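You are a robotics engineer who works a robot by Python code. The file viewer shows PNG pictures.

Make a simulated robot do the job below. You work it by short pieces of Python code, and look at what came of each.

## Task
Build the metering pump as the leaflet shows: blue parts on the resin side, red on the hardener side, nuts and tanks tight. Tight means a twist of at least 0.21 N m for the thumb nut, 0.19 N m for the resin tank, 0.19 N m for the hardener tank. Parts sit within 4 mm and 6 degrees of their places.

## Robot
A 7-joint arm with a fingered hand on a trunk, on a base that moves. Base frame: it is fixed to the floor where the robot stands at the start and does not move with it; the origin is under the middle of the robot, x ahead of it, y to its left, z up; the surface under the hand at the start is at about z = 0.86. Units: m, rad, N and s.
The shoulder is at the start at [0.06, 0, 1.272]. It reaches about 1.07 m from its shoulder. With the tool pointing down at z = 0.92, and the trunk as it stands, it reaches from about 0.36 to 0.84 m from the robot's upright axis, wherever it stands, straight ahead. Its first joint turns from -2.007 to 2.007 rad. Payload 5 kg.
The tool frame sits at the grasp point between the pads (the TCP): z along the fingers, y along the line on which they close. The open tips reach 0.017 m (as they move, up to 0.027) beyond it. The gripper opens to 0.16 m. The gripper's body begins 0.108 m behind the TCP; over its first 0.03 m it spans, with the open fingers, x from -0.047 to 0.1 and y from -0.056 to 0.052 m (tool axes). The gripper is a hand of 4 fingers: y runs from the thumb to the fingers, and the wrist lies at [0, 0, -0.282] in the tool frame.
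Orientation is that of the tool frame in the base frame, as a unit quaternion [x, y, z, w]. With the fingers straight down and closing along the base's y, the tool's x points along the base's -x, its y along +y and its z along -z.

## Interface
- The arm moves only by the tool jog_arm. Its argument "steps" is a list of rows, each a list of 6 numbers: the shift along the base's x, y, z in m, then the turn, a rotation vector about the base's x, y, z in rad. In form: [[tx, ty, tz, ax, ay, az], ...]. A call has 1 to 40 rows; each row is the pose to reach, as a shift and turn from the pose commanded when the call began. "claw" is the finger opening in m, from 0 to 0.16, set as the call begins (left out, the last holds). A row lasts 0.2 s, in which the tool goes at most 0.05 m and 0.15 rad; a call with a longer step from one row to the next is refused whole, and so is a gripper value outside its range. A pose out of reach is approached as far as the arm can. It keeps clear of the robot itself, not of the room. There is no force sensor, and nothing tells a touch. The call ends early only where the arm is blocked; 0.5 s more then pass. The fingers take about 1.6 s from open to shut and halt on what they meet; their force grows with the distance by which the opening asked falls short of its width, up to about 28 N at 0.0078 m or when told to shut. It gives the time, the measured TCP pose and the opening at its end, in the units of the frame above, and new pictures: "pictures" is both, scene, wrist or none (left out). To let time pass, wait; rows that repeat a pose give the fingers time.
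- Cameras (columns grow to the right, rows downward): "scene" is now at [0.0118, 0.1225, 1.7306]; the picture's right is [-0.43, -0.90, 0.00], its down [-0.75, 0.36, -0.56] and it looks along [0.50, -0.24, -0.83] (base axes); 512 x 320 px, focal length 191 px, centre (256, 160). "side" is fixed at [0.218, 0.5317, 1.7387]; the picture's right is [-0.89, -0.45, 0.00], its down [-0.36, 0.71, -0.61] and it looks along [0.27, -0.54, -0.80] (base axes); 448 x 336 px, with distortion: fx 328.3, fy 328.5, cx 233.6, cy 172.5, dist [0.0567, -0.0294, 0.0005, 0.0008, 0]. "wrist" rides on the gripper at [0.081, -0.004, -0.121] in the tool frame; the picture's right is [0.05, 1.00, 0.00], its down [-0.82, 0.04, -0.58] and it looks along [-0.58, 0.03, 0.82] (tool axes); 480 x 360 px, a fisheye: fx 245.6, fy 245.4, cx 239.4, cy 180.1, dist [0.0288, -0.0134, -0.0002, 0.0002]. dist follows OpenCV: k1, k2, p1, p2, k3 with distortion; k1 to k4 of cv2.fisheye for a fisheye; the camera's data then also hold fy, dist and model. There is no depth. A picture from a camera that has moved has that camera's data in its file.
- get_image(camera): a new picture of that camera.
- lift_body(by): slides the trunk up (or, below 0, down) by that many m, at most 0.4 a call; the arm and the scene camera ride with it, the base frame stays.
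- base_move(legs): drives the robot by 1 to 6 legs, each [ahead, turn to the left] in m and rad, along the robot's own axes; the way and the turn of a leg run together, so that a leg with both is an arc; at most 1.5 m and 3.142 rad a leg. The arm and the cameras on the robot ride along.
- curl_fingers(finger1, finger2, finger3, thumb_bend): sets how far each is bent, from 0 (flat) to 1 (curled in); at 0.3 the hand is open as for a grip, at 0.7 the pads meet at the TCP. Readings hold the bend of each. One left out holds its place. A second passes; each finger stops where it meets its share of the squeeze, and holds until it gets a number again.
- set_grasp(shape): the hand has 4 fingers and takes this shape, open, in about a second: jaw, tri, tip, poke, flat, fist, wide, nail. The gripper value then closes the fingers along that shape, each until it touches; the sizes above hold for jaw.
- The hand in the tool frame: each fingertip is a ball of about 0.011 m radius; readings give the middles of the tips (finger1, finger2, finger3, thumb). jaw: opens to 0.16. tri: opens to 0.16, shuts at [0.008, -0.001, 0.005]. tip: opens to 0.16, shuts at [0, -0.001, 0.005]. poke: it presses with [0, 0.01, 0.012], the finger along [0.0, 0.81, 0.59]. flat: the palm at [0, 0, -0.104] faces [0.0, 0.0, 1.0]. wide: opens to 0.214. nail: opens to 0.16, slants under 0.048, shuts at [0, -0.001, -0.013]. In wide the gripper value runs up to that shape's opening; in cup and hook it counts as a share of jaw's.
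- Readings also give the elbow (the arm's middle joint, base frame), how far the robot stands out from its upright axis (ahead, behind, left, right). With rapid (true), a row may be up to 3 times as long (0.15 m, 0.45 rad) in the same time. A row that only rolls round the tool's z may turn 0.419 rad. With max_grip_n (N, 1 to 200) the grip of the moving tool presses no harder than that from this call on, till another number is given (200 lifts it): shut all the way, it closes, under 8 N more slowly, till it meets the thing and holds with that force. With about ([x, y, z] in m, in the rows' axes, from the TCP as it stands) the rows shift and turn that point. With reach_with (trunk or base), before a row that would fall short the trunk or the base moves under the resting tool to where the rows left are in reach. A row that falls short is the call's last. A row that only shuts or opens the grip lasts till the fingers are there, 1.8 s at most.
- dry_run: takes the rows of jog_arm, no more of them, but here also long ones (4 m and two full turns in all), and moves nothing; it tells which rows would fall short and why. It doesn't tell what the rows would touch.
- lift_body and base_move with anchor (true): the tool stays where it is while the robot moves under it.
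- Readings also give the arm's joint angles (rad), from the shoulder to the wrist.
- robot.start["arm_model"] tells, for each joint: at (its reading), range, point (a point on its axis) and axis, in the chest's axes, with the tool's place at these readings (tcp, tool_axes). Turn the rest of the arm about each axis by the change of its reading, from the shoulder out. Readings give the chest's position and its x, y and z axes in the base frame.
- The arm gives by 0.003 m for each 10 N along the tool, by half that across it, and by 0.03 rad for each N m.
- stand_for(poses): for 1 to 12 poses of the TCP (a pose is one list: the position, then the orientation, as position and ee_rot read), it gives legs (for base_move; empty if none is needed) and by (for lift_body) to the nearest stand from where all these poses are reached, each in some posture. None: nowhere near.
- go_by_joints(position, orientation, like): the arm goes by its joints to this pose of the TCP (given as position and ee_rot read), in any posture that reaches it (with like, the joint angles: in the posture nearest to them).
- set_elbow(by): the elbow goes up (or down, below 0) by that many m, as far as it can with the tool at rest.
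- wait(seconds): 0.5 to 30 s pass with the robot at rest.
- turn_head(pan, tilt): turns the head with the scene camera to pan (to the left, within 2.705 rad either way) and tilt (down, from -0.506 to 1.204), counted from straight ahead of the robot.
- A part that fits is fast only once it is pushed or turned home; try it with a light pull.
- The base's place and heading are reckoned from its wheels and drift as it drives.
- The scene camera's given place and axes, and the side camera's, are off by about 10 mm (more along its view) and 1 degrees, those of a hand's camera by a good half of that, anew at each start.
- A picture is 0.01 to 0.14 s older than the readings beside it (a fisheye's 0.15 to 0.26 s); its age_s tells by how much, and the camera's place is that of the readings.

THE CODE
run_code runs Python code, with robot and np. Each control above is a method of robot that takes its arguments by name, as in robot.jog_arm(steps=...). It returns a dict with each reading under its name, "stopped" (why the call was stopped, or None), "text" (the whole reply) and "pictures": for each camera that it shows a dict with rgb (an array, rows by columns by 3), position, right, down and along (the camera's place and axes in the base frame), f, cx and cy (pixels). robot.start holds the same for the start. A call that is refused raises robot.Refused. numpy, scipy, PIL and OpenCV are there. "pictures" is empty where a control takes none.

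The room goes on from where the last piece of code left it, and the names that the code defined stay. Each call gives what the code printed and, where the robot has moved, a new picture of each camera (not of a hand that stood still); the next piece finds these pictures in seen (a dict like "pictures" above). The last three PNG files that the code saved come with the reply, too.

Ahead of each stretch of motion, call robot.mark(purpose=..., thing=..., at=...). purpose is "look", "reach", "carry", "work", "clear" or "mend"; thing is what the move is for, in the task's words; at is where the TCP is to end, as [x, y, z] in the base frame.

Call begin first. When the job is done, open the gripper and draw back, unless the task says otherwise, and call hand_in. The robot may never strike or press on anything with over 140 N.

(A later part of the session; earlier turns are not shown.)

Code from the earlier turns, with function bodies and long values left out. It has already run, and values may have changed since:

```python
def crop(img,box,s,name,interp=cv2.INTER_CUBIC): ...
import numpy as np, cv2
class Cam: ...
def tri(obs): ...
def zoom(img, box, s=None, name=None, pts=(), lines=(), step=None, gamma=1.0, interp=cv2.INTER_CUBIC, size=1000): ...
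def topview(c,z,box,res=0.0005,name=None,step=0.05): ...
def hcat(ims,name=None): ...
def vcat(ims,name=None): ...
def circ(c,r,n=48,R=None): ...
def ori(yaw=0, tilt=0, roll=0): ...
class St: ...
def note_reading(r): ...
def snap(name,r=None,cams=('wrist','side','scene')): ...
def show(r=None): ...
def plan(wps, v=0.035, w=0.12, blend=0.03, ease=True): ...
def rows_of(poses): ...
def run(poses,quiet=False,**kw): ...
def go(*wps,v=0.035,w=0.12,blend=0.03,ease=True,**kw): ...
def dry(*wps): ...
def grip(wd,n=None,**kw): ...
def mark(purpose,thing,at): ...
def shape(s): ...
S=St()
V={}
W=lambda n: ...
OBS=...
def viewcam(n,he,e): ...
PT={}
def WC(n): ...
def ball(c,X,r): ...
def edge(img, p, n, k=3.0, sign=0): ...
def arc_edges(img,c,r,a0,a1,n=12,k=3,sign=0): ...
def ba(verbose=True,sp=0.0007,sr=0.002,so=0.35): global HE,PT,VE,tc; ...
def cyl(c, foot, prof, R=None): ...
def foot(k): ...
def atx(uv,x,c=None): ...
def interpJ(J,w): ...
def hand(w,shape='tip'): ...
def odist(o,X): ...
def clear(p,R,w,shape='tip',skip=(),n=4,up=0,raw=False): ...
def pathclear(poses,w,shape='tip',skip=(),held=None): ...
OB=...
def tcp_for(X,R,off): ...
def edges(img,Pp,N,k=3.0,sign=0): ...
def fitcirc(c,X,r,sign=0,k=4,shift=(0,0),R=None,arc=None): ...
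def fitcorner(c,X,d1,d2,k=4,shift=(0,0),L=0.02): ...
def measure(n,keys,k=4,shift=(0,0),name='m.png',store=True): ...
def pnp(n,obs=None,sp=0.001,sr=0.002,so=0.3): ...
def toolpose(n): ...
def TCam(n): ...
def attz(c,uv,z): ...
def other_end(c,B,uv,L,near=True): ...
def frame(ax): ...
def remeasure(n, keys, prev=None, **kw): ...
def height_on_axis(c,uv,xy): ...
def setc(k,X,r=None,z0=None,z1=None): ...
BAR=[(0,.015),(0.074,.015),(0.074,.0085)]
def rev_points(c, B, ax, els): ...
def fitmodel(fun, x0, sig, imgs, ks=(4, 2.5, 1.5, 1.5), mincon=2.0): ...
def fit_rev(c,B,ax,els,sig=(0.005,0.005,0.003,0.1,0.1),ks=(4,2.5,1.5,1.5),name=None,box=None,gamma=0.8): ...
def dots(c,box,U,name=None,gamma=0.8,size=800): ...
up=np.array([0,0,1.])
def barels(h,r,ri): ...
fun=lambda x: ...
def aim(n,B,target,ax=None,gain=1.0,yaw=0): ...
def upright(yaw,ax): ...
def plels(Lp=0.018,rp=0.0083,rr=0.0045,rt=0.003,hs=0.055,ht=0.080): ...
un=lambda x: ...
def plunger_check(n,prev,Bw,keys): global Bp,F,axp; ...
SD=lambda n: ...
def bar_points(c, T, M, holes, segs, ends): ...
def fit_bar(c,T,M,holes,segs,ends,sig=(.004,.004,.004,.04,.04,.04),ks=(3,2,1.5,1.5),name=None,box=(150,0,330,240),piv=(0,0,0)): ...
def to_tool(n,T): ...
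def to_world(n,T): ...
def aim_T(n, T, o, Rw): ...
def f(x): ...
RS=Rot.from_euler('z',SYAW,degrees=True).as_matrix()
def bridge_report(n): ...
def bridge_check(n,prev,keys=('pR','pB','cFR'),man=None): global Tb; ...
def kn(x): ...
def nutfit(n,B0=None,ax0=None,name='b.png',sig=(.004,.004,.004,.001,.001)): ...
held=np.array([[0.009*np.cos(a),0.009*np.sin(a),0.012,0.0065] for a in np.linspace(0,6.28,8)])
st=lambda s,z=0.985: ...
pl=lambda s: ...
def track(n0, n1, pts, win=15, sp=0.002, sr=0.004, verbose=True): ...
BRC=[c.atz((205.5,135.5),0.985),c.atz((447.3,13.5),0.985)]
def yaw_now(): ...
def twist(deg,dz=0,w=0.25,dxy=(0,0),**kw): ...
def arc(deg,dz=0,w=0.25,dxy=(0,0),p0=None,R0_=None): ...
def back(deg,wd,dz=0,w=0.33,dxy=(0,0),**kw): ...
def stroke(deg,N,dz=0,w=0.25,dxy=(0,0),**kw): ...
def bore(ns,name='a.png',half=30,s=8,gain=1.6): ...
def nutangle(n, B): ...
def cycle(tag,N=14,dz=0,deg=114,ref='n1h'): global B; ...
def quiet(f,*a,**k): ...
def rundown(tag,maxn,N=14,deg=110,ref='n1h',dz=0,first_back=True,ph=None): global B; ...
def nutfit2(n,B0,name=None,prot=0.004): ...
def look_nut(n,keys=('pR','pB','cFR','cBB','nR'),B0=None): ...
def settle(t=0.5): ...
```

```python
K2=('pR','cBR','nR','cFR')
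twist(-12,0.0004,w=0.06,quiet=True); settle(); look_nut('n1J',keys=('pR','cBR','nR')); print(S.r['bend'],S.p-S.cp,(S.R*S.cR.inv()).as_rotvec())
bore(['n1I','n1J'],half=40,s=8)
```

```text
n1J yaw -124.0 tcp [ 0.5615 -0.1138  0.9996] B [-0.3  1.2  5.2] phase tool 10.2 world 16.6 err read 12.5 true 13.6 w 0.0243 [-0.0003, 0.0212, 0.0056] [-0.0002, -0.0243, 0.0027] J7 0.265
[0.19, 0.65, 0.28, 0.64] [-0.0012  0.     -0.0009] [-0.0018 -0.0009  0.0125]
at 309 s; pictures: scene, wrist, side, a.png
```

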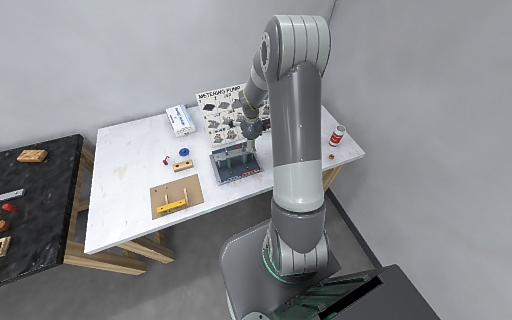

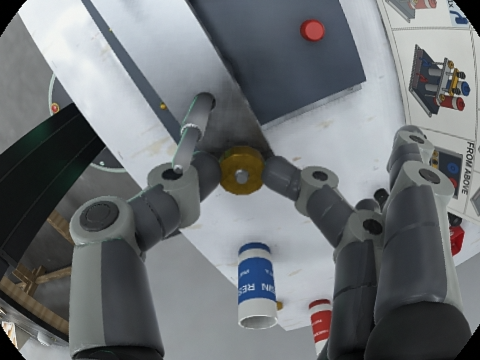

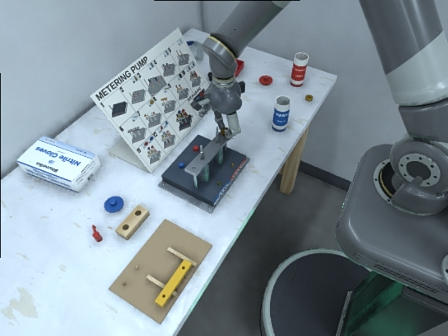

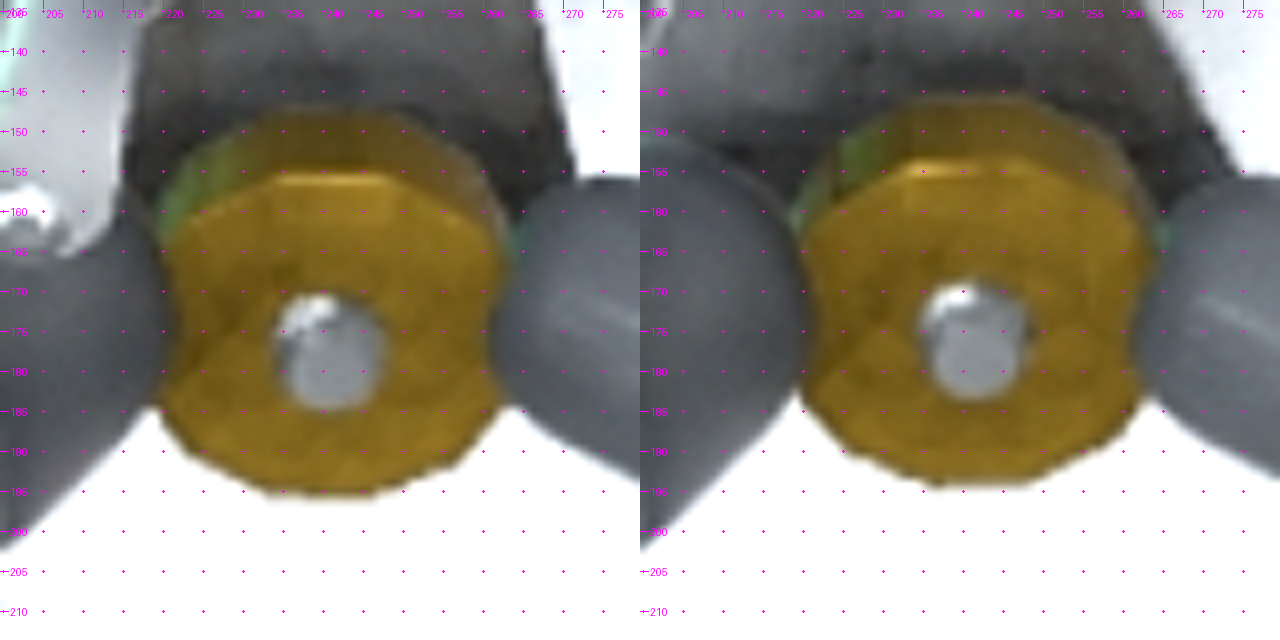

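```python
OB['nutR']=('c',PT['sR'][0],PT['sR'][1],0.015,0.986,0.996)
N2=PT['nut2']; Rg=ori(-45)
mark('clear','thumb nut',S.cp+[0,0,0.04]); 
wps=[(S.cp+[0,0,0.035],S.cR),((0.53,-0.22,1.06),ori(-100)),((0.42,-0.47,1.05),ori(-48)),((N2[0],N2[1],0.98),Rg),((N2[0],N2[1],0.912),Rg)]
poses=[(S.cp.copy(),S.cR)]+plan(wps,v=0.038,blend=0.02)
print(pathclear(poses[3:],0.044,'tip',skip=('table',)))
dry(((N2[0],N2[1],0.879),Rg))
mark('reach','thumb nut',[N2[0],N2[1],0.879])
run(poses,claw=0.044); settle()
snap('n2g'); c=WC('n2g'); zoom(c,(0,0,480,360),2,'a.png',step=20,lines=cyl(c,N2,[(0,0.0147),(-0.01,0.0147)]))
```

```text
nut2/f2_tip@16 28 nutR/th_tip@0 38 studR/th_tip@0 42 tankB/f1_tip@12 42 bridge/th_tip@0 43 of 17 rows
every row is in reach
fingertips at the last pose, as now bent (base frame): [[0.455, -0.439, 0.876], [0.419, -0.517, 0.872], [0.492, -0.487, 0.873], [0.387, -0.549, 0.875]]
t=314.7 stop None p [ 0.4032 -0.5334  0.9106] err mm [-1.8 -0.8 -1.4] rot err mrad [ 0.4  6.3 -5. ] w 0.0456 bend [0.02, 0.59, 0.02, 0.59]
   tips [[0.0304, 0.1236, -0.0138], [0.0002, 0.0322, 0.006], [-0.0299, 0.1253, -0.015], [0.0006, -0.034, 0.0033]] J [1.192, 0.995, 0.293, 1.436, -0.597, 0.895, -1.778] chest [-0.0003, 0.0007, 1.2726]
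at 315 s; pictures: scene, wrist, side, a.png
```

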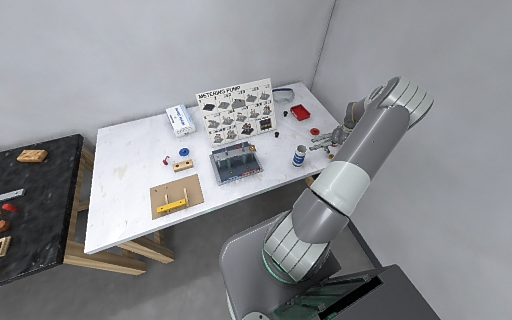

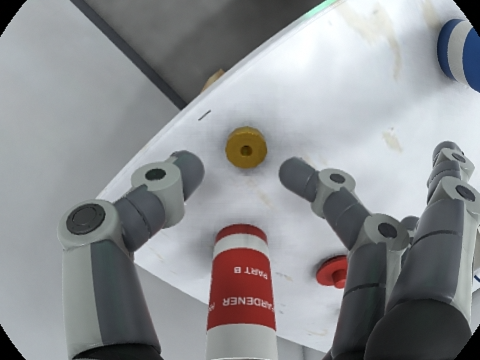

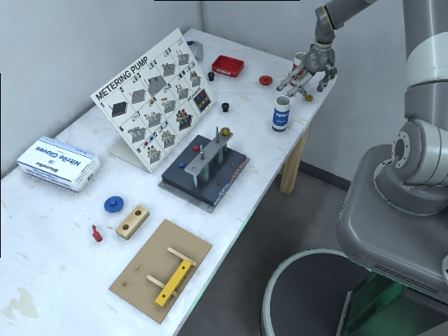

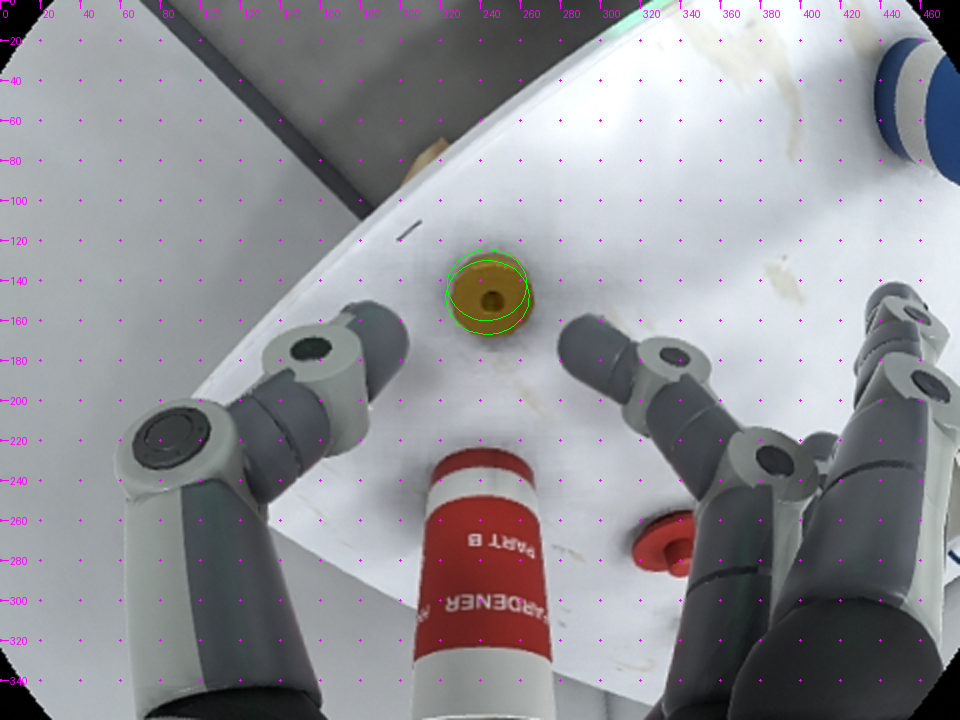

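```python
t=TCam('n2g'); d=t.ray((245.8,150.3)); B0=t.pos+d*((0.038-t.pos[2])/d[2])
B,ax=nutfit('n2g',B0,None,name='a.png'); print(nutangle('n2g',B))
p,R=toolpose('n2g'); print('world',p+R.apply(B),PT['nut2'])
zoom(V['n2g']['pics']['scene']['rgb'],(255,75,345,175),10,'b.png')
```

```text
fit B [-0.0016  0.0045  0.0381] ax [ 0.0048 -0.0041 -1.    ] sd [0.3 0.1 0.6 1.  1. ] res 0.15
(np.float64(0.3), np.float64(14.5), 0.17)
world [ 0.4069 -0.5321  0.873 ] [ 0.405  -0.5326  0.873 ]
at 315 s; pictures: a.png, b.png
```

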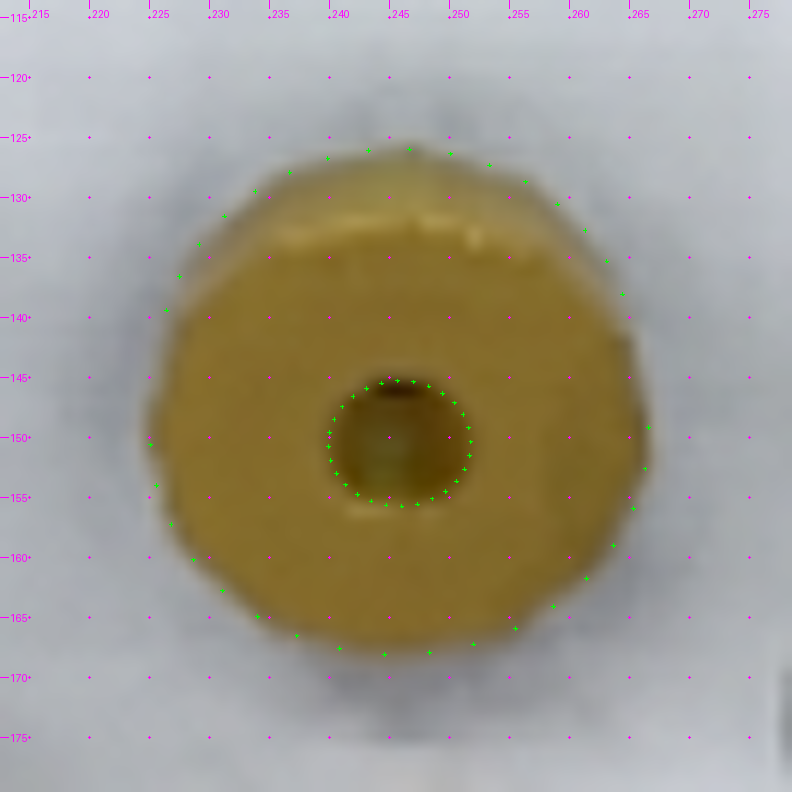

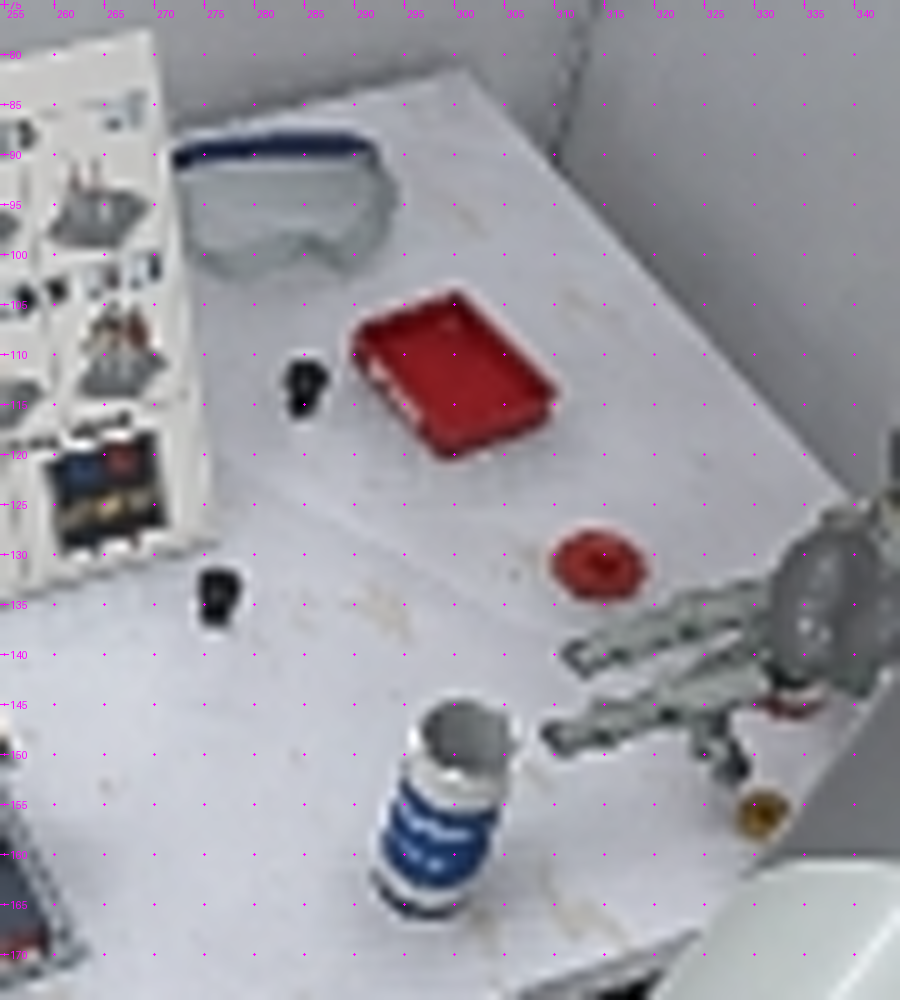

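```python
Nw=p+R.apply(B); Rg=ori(-30)
tg=S.cp+(tcp_for(Nw,Rg,[0,0.0,0.0060])-p); print(tg)
go((tg+[0,0,0.012],Rg),(tg,Rg),v=0.008,w=0.09,blend=0.005); settle()
snap('n2c'); B,ax=nutfit('n2c',[0,0,0.006],None,name=None); print(nutangle('n2c',B))
zoom(W('n2c'),(150,120,330,230),5,'a.png',pts=[(241,173)])
```

```text
[ 0.4092 -0.5305  0.8799]
t=317.7 stop None p [ 0.4088 -0.5297  0.8797] err mm [-0.4  0.8 -0.2] rot err mrad [ 0.   0.  -2.2] w 0.0456 bend [0.02, 0.59, 0.02, 0.59]
   tips [[0.0304, 0.1236, -0.0138], [0.0002, 0.0322, 0.006], [-0.0299, 0.1253, -0.015], [0.0006, -0.034, 0.0033]] J [1.206, 1.059, 0.33, 1.419, -0.66, 0.855, -1.977] chest [-0.0003, 0.0007, 1.2725]
fit B [ 0.0008 -0.0023  0.0067] ax [ 0.0001 -0.     -1.    ] sd [0.3 0.1 0.5 1.  1. ] res 0.19
(np.float64(14.9), np.float64(15.1), 0.15)
at 318 s; pictures: scene, wrist, side, a.png
```

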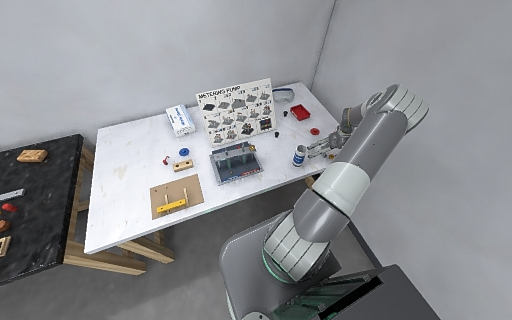

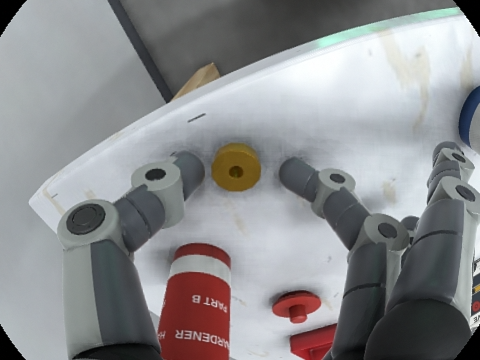

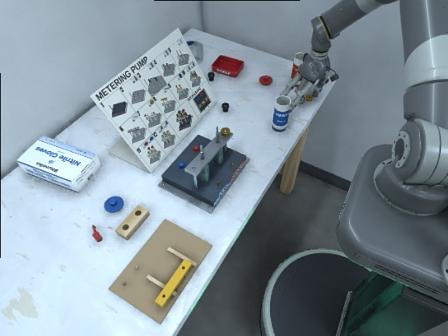

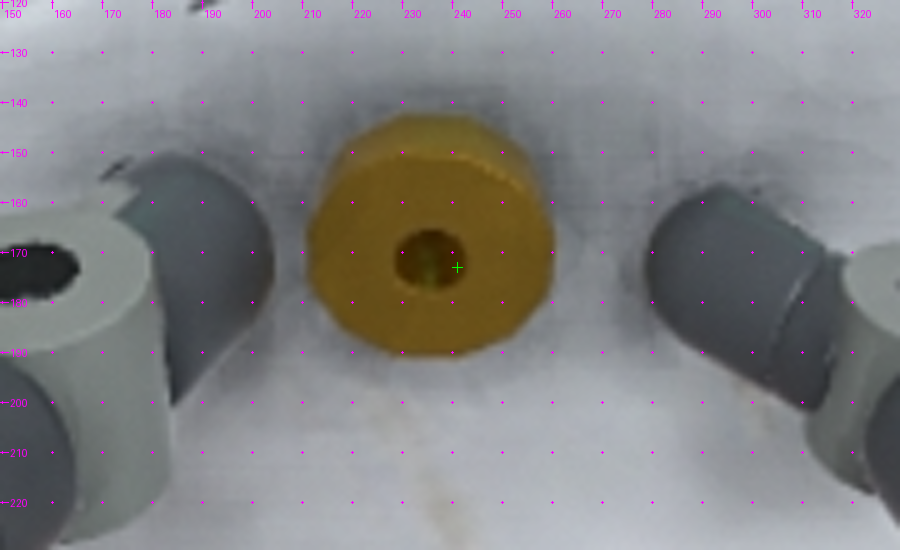

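```python
run([(S.cp+S.cR.apply([0.0009,-0.0024,0.0010]),S.cR)],quiet=True)
grip(0.0,14)
snap('n2e'); B,ax=nutfit('n2e',[0,0,0.006],None,name=None,sig=(.004,.004,.004,.05,.05))
ok=abs(B[0])<0.0018 and B[2]<0.0072 and 0.0235<S.r['width']<0.0285
print(ok)
if ok:
    mark('carry','thumb nut',[PT['sB'][0],PT['sB'][1],1.02])
    go((S.cp+[0,0,0.016],S.cR),v=0.007)
    snap('n2l'); B,ax=nutfit('n2l',B,ax,name=None,sig=(.004,.004,.004,.08,.08))
    zoom(W('n2l'),(150,120,330,230),5,'a.png',pts=[(241,173)])
```

```text
t=320.6 stop None p [ 0.4073 -0.5314  0.8779] err mm [ 0.1  0.7 -1. ] rot err mrad [-1.9  0.5 -2.2] w 0.0256 bend [0.12, 0.64, 0.12, 0.63]
   tips [[0.0296, 0.1131, -0.005], [-0.0003, 0.0225, 0.0059], [-0.0303, 0.113, -0.0057], [0.0001, -0.0246, 0.0034]] J [1.21, 1.061, 0.33, 1.421, -0.66, 0.853, -1.979] chest [-0.0003, 0.0007, 1.2725]
fit B [-0.001   0.0009  0.0063] ax [ 0.01    0.0076 -0.9999] sd [ 0.3  0.1  0.5 15.4 19.4] res 0.24
True
t=321.9 stop None p [ 0.4066 -0.5309  0.8941] err mm [-0.6  1.2 -0.8] rot err mrad [-2.4 -1.4 -2.2] w 0.0256 bend [0.27, 0.64, 0.28, 0.63]
   tips [[0.0294, 0.0948, 0.0051], [-0.0003, 0.0225, 0.0059], [-0.0304, 0.0935, 0.0038], [0.0001, -0.0246, 0.0034]] J [1.213, 1.033, 0.335, 1.429, -0.656, 0.874, -1.991] chest [-0.0004, 0.0008, 1.2726]
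fit B [-0.0007  0.001   0.0059] ax [ 0.0036  0.0213 -0.9998] sd [ 0.3  0.1  0.5 14.8 17.3] res 0.20
at 322 s; pictures: scene, wrist, side, a.png
```

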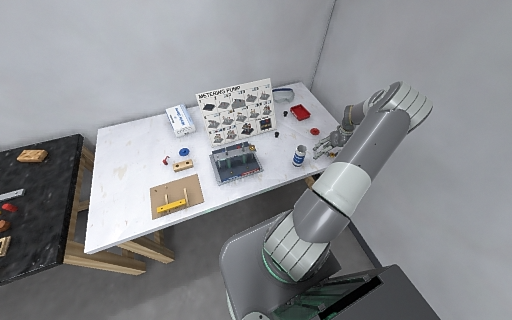

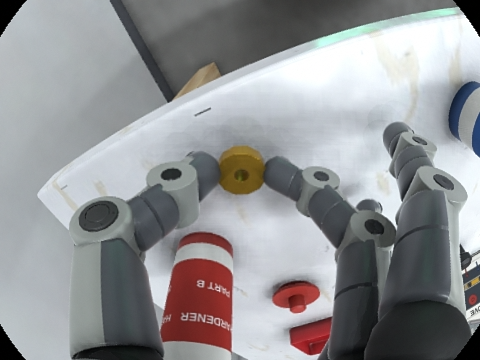

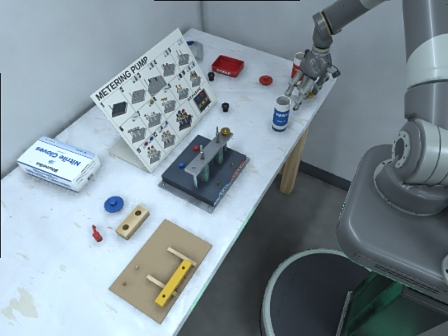

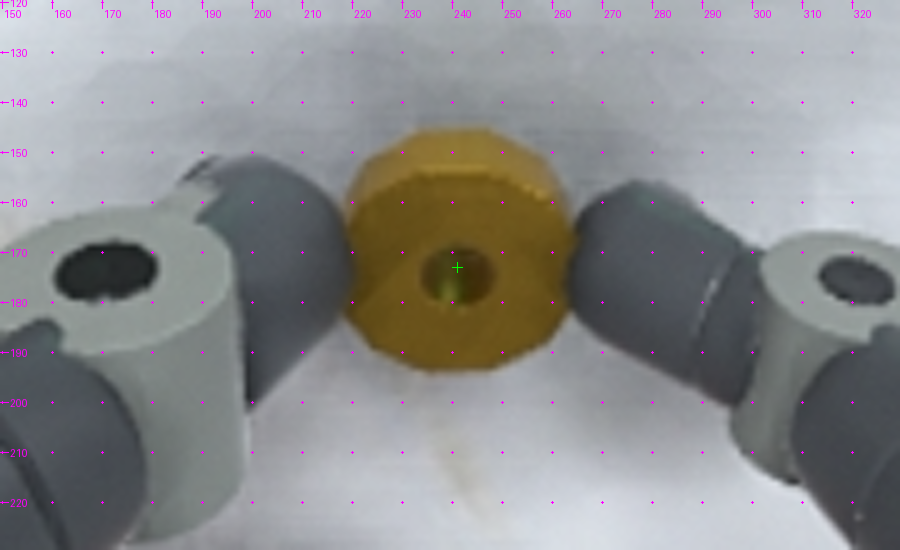

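```python
OB.pop('nut2',None)
sB=PT['sB']; Rp=ori(-39)
bias=np.array([-0.0007,-0.0006,0.0])
tgt=tcp_for([sB[0],sB[1],1.0185],Rp,B)-bias; print(tgt)
wps=[(S.cp+[0,0.0,0.13],ori(-32)),((0.44,-0.36,1.075),ori(-35)),((0.53,-0.04,1.10),Rp),(tgt+[0,0.0,0.068],Rp),(tgt,Rp)]
poses=plan(wps,v=0.034,w=0.12,blend=0.025)
print(pathclear(poses,0.026,'tip',skip=('table',),held=held))
run(poses); settle()
snap('n2h'); c=WC('n2h')
zoom(c,(0,0,480,360),2,'a.png',step=20,pts=[c.proj(PT[k]) for k in('pR','pB','cBR','cBB','cFR','cFB','sB','sR','nR','nB')])
B,ax=nutfit('n2h',B,ax,sig=(.004,.004,.004,.08,.08))
```

```text
[0.572  0.0626 1.0244]
studB/held@26 7 plB/th_tip@26 10 plBt/th@26 11 bridge/held@26 20 barB/th_tip@26 35 of 27 rows
t=327.8 stop None p [0.5707 0.0623 1.0253] err mm [-1.3 -0.3  0.9] rot err mrad [5.1 2.4 5.5] w 0.0256 bend [0.27, 0.64, 0.28, 0.63]
   tips [[0.0294, 0.0948, 0.0051], [-0.0003, 0.0225, 0.0059], [-0.0304, 0.0935, 0.0038], [0.0001, -0.0246, 0.0034]] J [0.311, 0.604, 0.532, 1.906, -0.66, 0.871, -0.658] chest [0.0007, -0.0001, 1.2718]
fit B [0.0003 0.001  0.0041] ax [-0.0197  0.0269 -0.9994] sd [ 0.3  0.1  0.5 13.5 17.4] res 0.19
at 328 s; pictures: scene, wrist, side, a.png, b.png
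```

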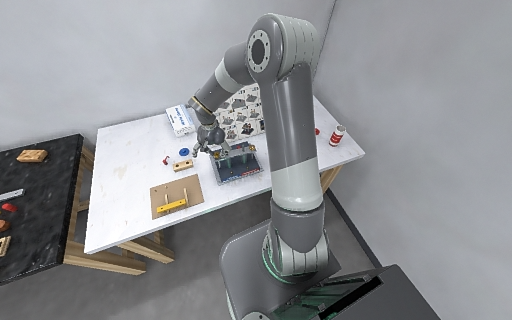

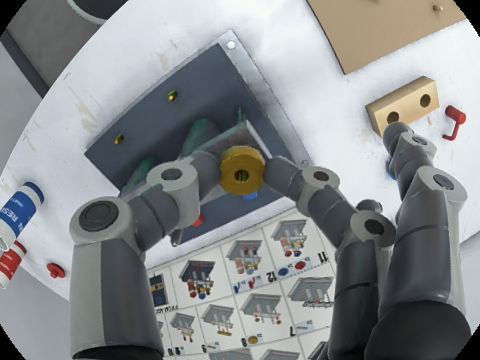

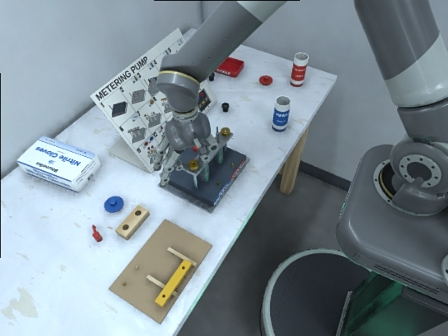

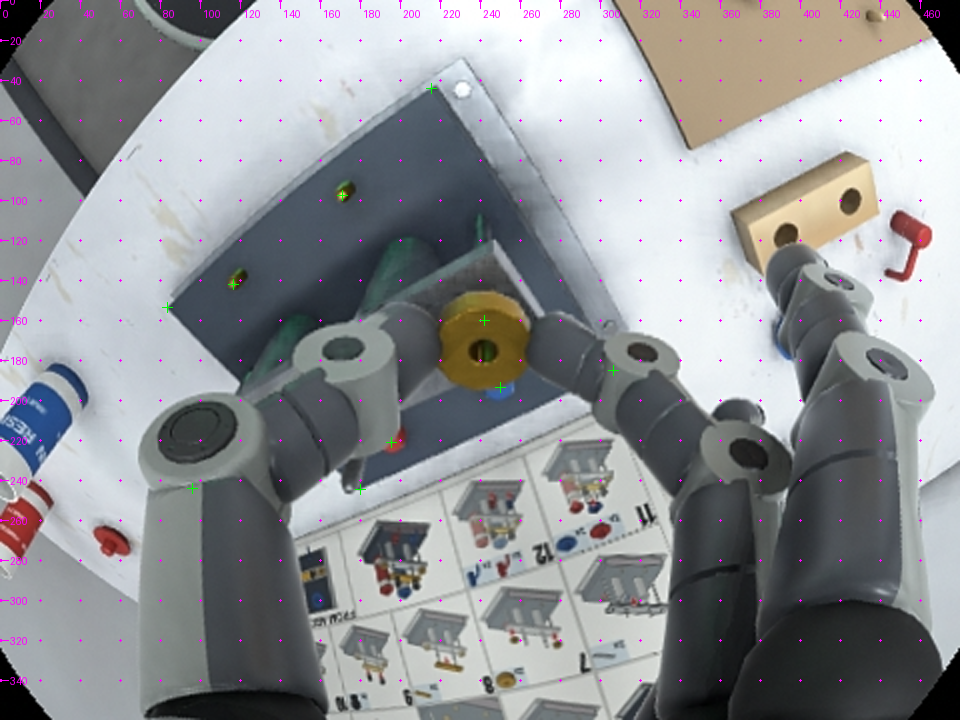

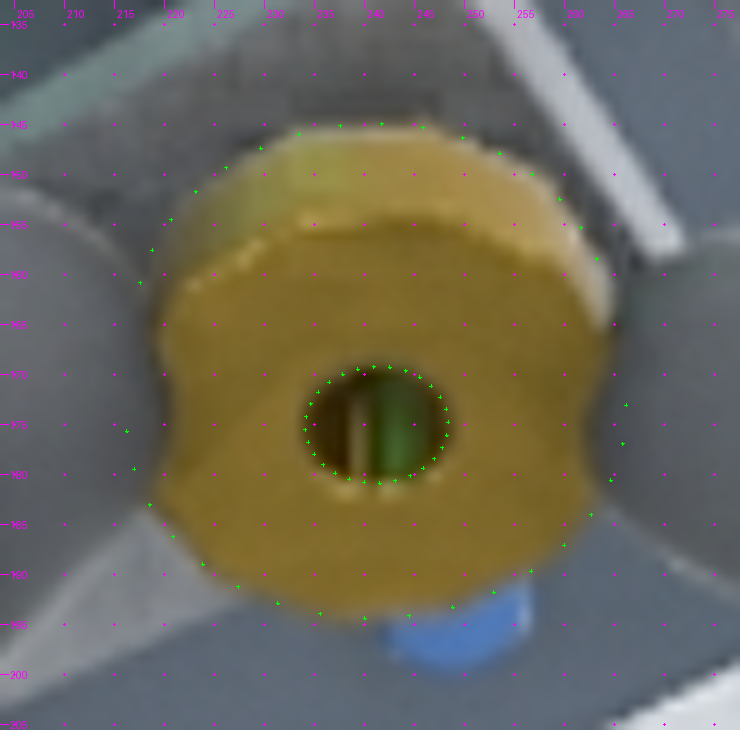

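```python
B=np.array([-0.0005,0.001,0.0056])
measure('n2h',['cFB','cFR','cBR','nB','nR'],k=4); OBS['n2h']['kB']=(345.0,74.3); pnp('n2h')
p,R=toolpose('n2h'); print('nut top world',p+R.apply(B),'stud',sB)
c=WC('n2h'); 
bc=[np.array([sB[0],sB[1],0.9855])+RS@np.array([sx*0.0197,0.0173,0]) for sx in(-1,1)]
zoom(c,(200,105,290,200),9,'a.png',pts=[c.proj(x) for x in bc],lines=st(sB))
```

```text
cFB [217.5  41.7] d [ 2.1 -2.3] r 0.0000 res 0.03 con 55
cFR [ 82.9 153.5] d [-0.4 -0.2] r 0.0000 res 0.05 con 71
cBR [177.8 245. ] d [-2.   0.8] r 0.0000 res 0.08 con 68
nB [170.7  97.1] d [-0.4 -0.3] r 0.0015 res 0.07 con 74
nR [115.9 141.5] d [-0.5 -0.3] r 0.0018 res 0.11 con 34
pnp n2h e [ 0.7 -0.9 -0.3  4.3  0.3  1.6] sd [0.3 0.4 0.5 2.2 1.8 1.3] res {'cFB': [-2.2, 1.5], 'cFR': [-0.4, -0.1], 'cBR': [1.5, -0.6], 'nB': [0.1, -0.4], 'nR': [-0.1, -0.1], 'kB': [0.8, 0.2]}
  true tcp [0.5709 0.0608 1.024 ] true-cmd mm [-1.1 -1.8 -0.4] rot mrad [9.  3.5 5.4]
nut top world [0.5719 0.0613 1.0184] stud [0.5725 0.0623 1.    ]
at 328 s; pictures: m.png, a.png
```

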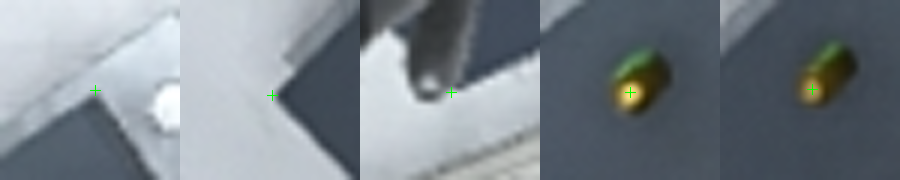

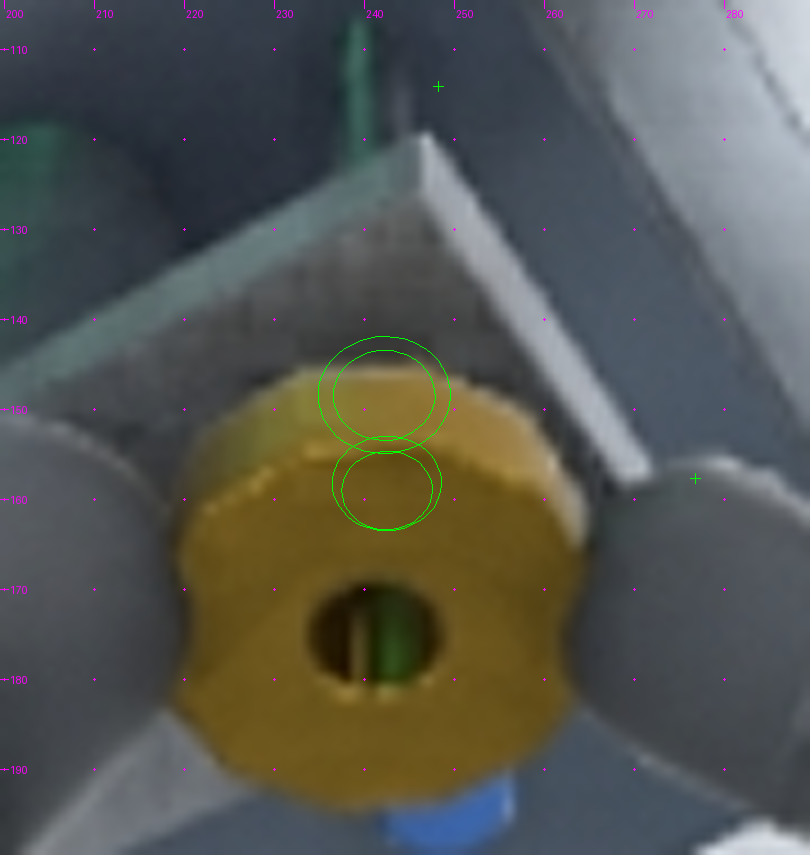

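```python
print(RS, BRC)
c=WC('n2h')
hcat([zoom(c,(205,32,230,57),14),zoom(c,(168,232,193,257),14),zoom(c,(333,62,358,87),14),zoom(c,(72,141,97,166),14)],'a.png')
print(c.proj(BRC[1]), c.atz((246.2,126),0.985), c.atz((246.8,119),0.974))
zoom(c,(215,112,275,165),16,'b.png',gamma=0.6)
```

```text
[[ 0.9981  0.0618  0.    ]
 [-0.0618  0.9981 -0.    ]
 [-0.      0.      1.    ]] [array([ 0.5411, -0.1269,  0.985 ]), array([0.5547, 0.08  , 0.985 ])]
[248.098  115.5474] [0.5601 0.0746 0.985 ] [0.5598 0.0757 0.974 ]
at 328 s; pictures: a.png, b.png
```

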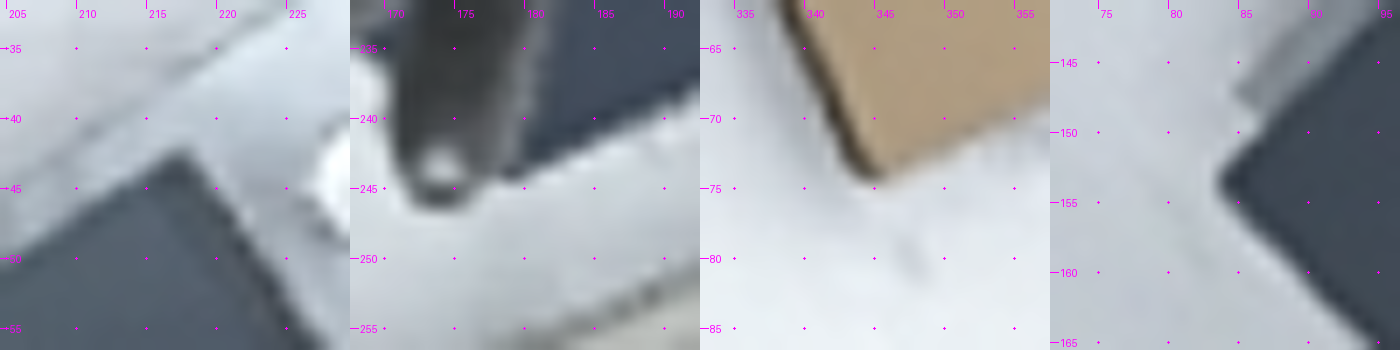

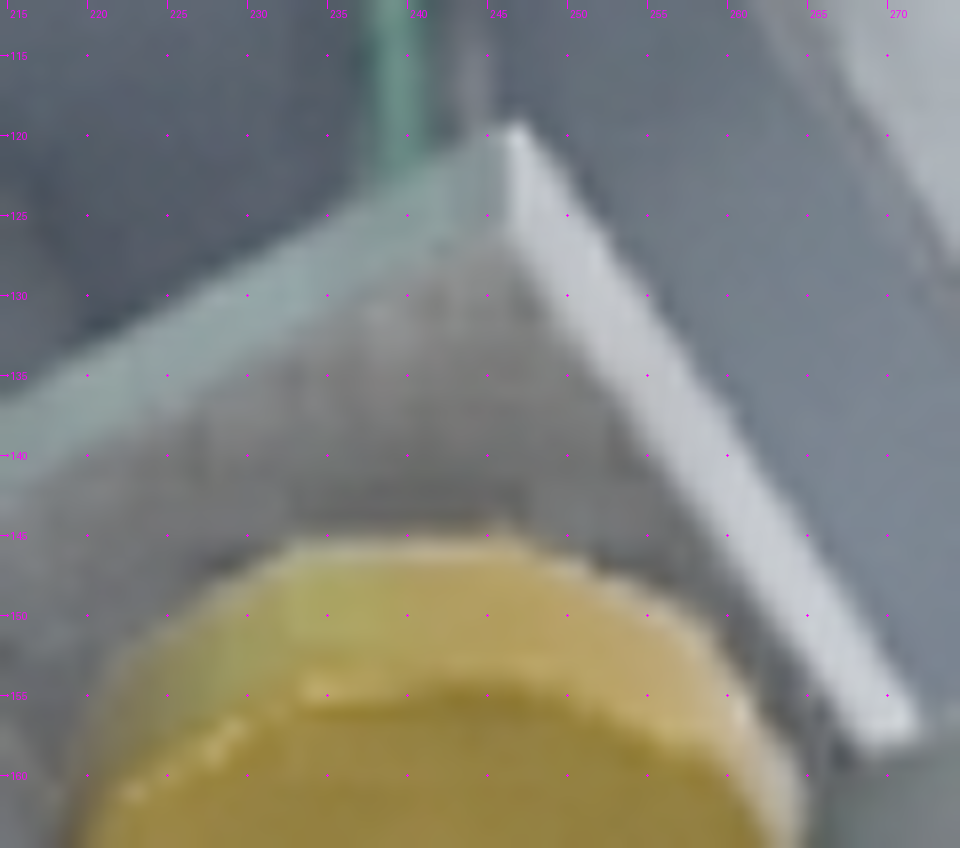

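```python
ns=['n1g','n1x1','n1C','n2g']
hcat([zoom(SD(n),(178,118,240,192),6,step=10,gamma=0.85) for n in ns],'a.png')
ns=['n1w','n1x2','n1y1','n1z0','n1A1','n1B0']
vcat([hcat([zoom(W(n),(395,5,480,100),5,step=0) for n in ns[:3]]),hcat([zoom(W(n),(395,5,480,100),5,step=0) for n in ns[3:]])],'b.png')
```

```text
at 328 s; pictures: a.png, b.png
```

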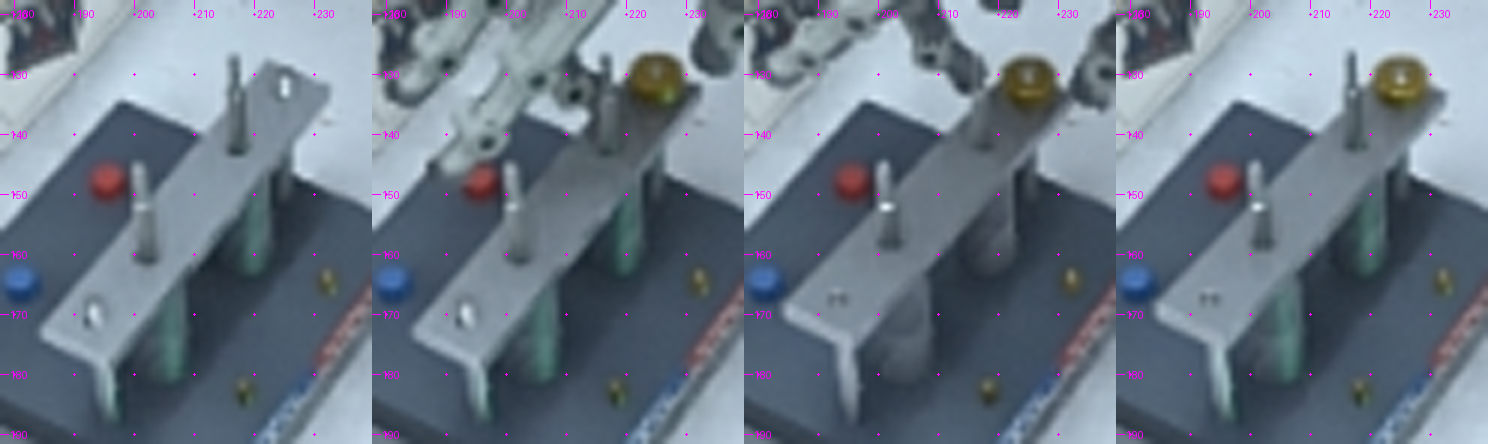

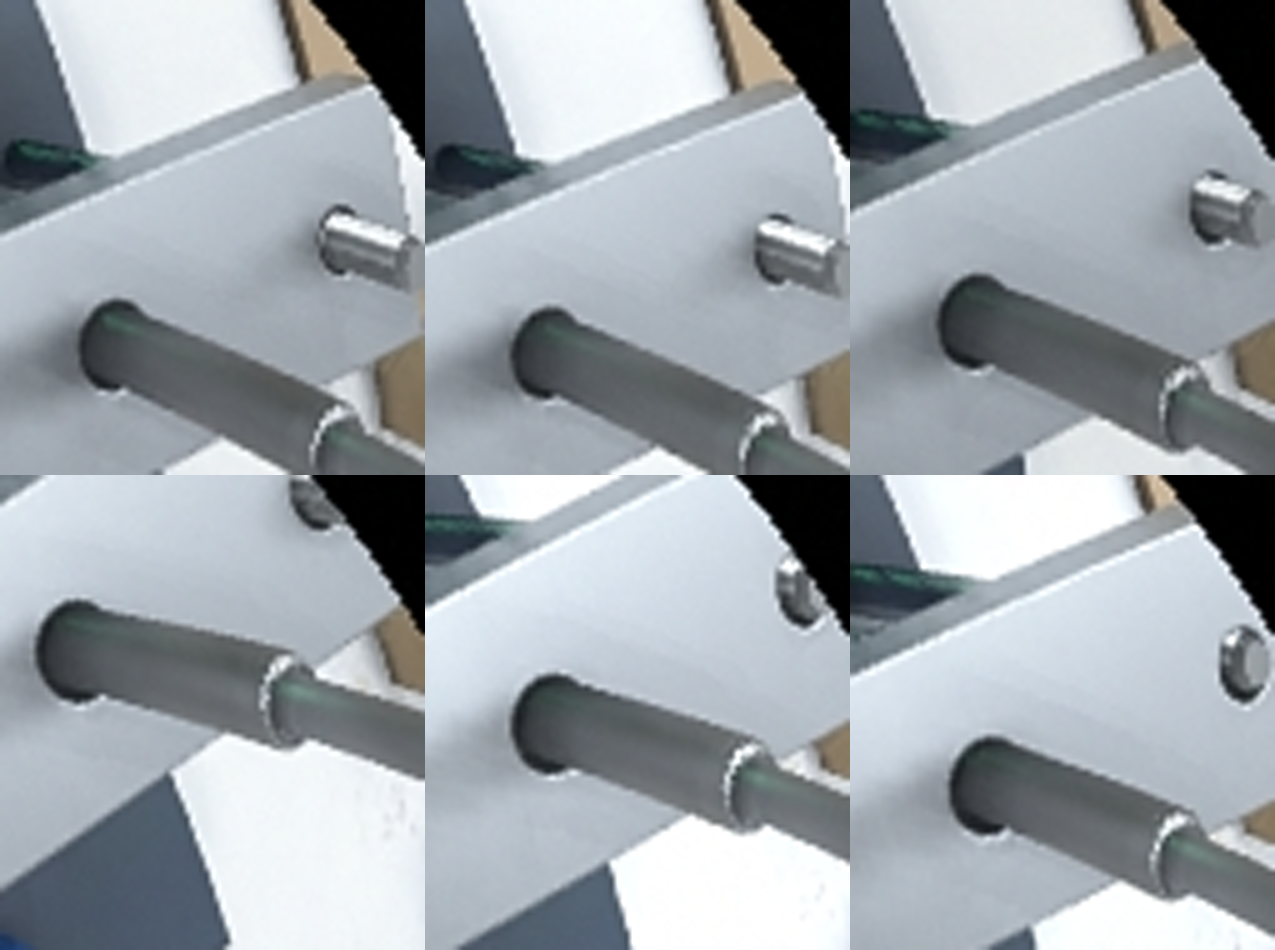

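```python
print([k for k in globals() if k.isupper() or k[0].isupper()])
ims=[]
for n in('b1g','b2g'):
    ims.append(zoom(W(n),(0,0,480,360),1,step=0))
for n in('b1r','b2r','b1k','b2k'):
    ims.append(zoom(W(n),(0,0,480,360),1,step=0))
vcat([hcat(ims[:3]),hcat(ims[3:])],'a.png')
ims=[zoom(W(n),(0,0,480,360),1,step=0) for n in('v1g','v1h','v2k','s2k','b1h','p1h')]
vcat([hcat(ims[:3]),hcat(ims[3:])],'b.png')
```

```text
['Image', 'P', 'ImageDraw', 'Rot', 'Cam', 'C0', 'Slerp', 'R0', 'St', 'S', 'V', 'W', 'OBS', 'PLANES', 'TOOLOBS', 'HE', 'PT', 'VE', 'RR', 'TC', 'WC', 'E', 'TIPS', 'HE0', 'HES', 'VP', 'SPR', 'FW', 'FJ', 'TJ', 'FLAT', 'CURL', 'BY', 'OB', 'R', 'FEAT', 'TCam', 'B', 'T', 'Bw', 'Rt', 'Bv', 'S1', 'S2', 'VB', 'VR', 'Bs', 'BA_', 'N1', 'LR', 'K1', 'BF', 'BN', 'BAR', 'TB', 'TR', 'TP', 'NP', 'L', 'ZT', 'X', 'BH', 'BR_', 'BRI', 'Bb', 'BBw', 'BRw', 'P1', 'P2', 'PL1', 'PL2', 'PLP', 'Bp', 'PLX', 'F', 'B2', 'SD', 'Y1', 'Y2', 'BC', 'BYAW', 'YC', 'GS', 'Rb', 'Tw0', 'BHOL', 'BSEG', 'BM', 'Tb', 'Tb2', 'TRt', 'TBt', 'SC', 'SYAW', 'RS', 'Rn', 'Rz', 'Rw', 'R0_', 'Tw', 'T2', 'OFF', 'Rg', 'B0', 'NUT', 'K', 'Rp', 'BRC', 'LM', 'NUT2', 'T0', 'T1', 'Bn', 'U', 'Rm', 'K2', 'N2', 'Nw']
at 328 s; pictures: a.png, b.png
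```

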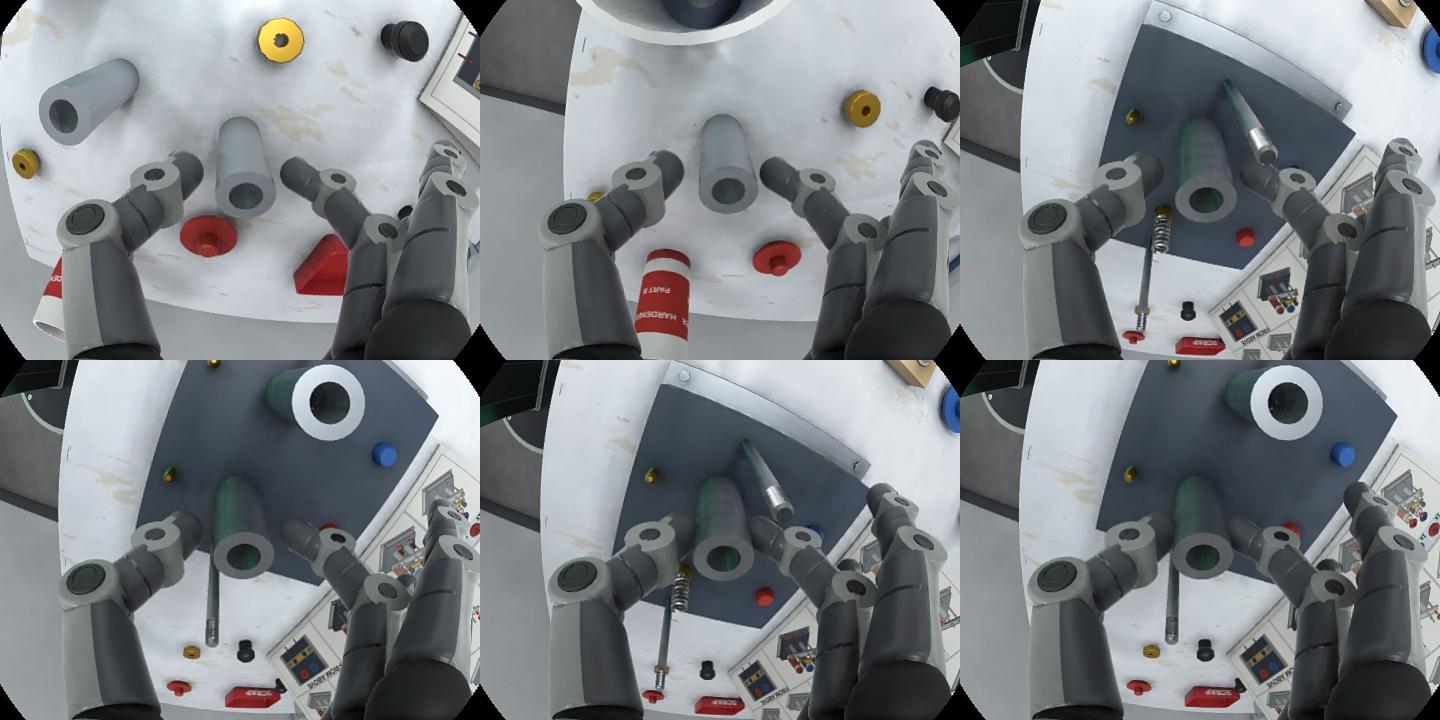

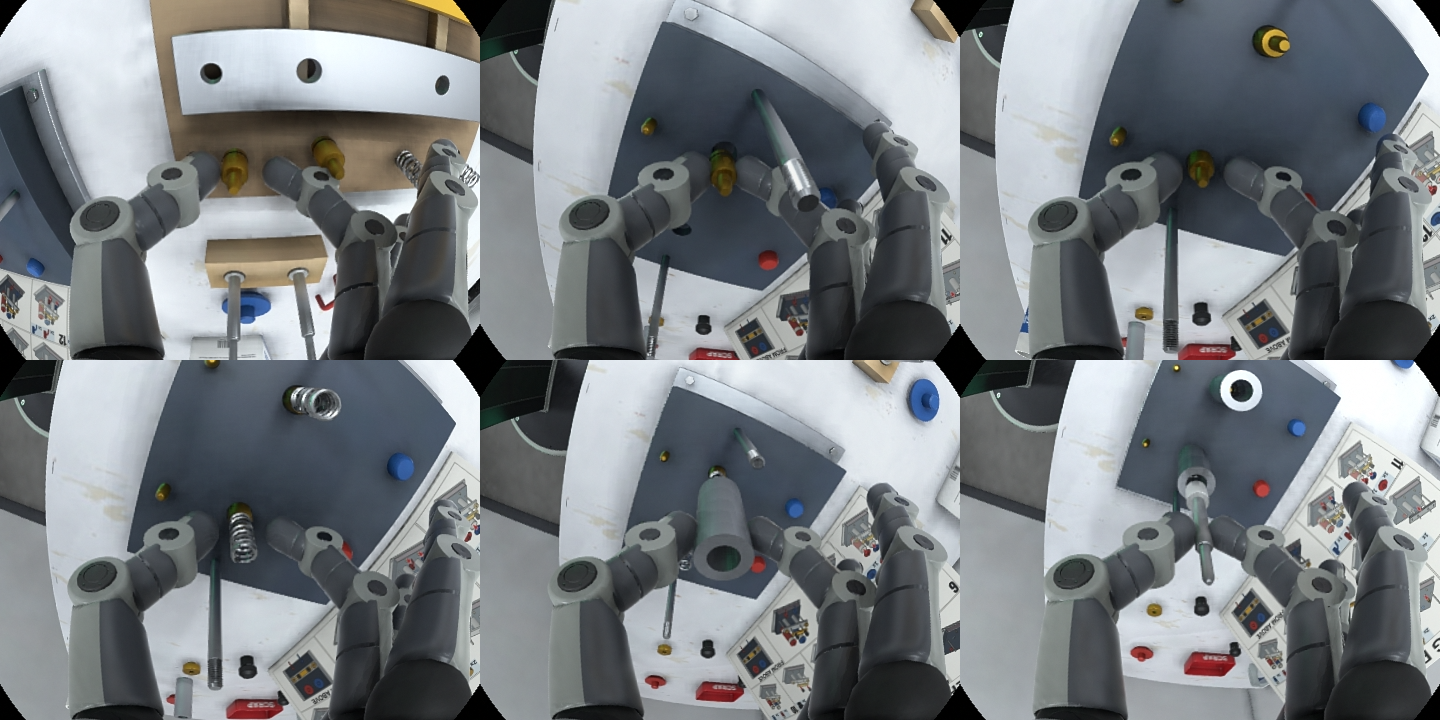

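```python
print(BAR)
ims=[]
for n,uv,z in(('b1g',(245.5,194.5),0.9327),('b2g',(248,190),0.9327),('b1r',(246,197),0.974),('b2r',(243.5,195),0.974)):
    c=WC(n); T=c.atz(uv,z)
    f=lambda x:[rev_points(c,x[:3],up,[('top',0,0.016),('top',0,x[4]),('near',-x[3],0.016),('side',-x[3]+0.004,-0.01,0.016)])]
    x,sd,tg,res=fitmodel(f,[T[0],T[1],T[2],0.074,0.0085],[.004,.004,.004,.006,.002],[c.rgb],ks=(3,2,1.5,1.5))
    print(n,x,'foot z %.4f'%(x[2]-x[3]),np.round(sd*1000,1),'res %.2f'%res)
    ims.append(dots(c,(205,105,285,230),f(x)[0][0],None,gamma=0.7,size=640))
hcat(ims,'a.png')
```

```text
[(0, 0.015), (0.074, 0.015), (0.074, 0.0085)]
b1g [ 0.5977 -0.45    0.9331  0.0745  0.0089] foot z 0.8585 [0.1 0.2 0.3 0.5 0.1] res 0.11
b2g [ 0.4992 -0.4331  0.9323  0.0745  0.0089] foot z 0.8578 [0.1 0.2 0.3 0.5 0.1] res 0.10
b1r [0.5694 0.0167 0.9734 0.0742 0.0089] foot z 0.8993 [0.1 0.2 0.3 0.7 0.1] res 0.14
b2r [ 0.5648 -0.0675  0.9747  0.0761  0.0089] foot z 0.8986 [0.1 0.2 0.3 0.7 0.1] res 0.11
at 328 s; pictures: a.png
```

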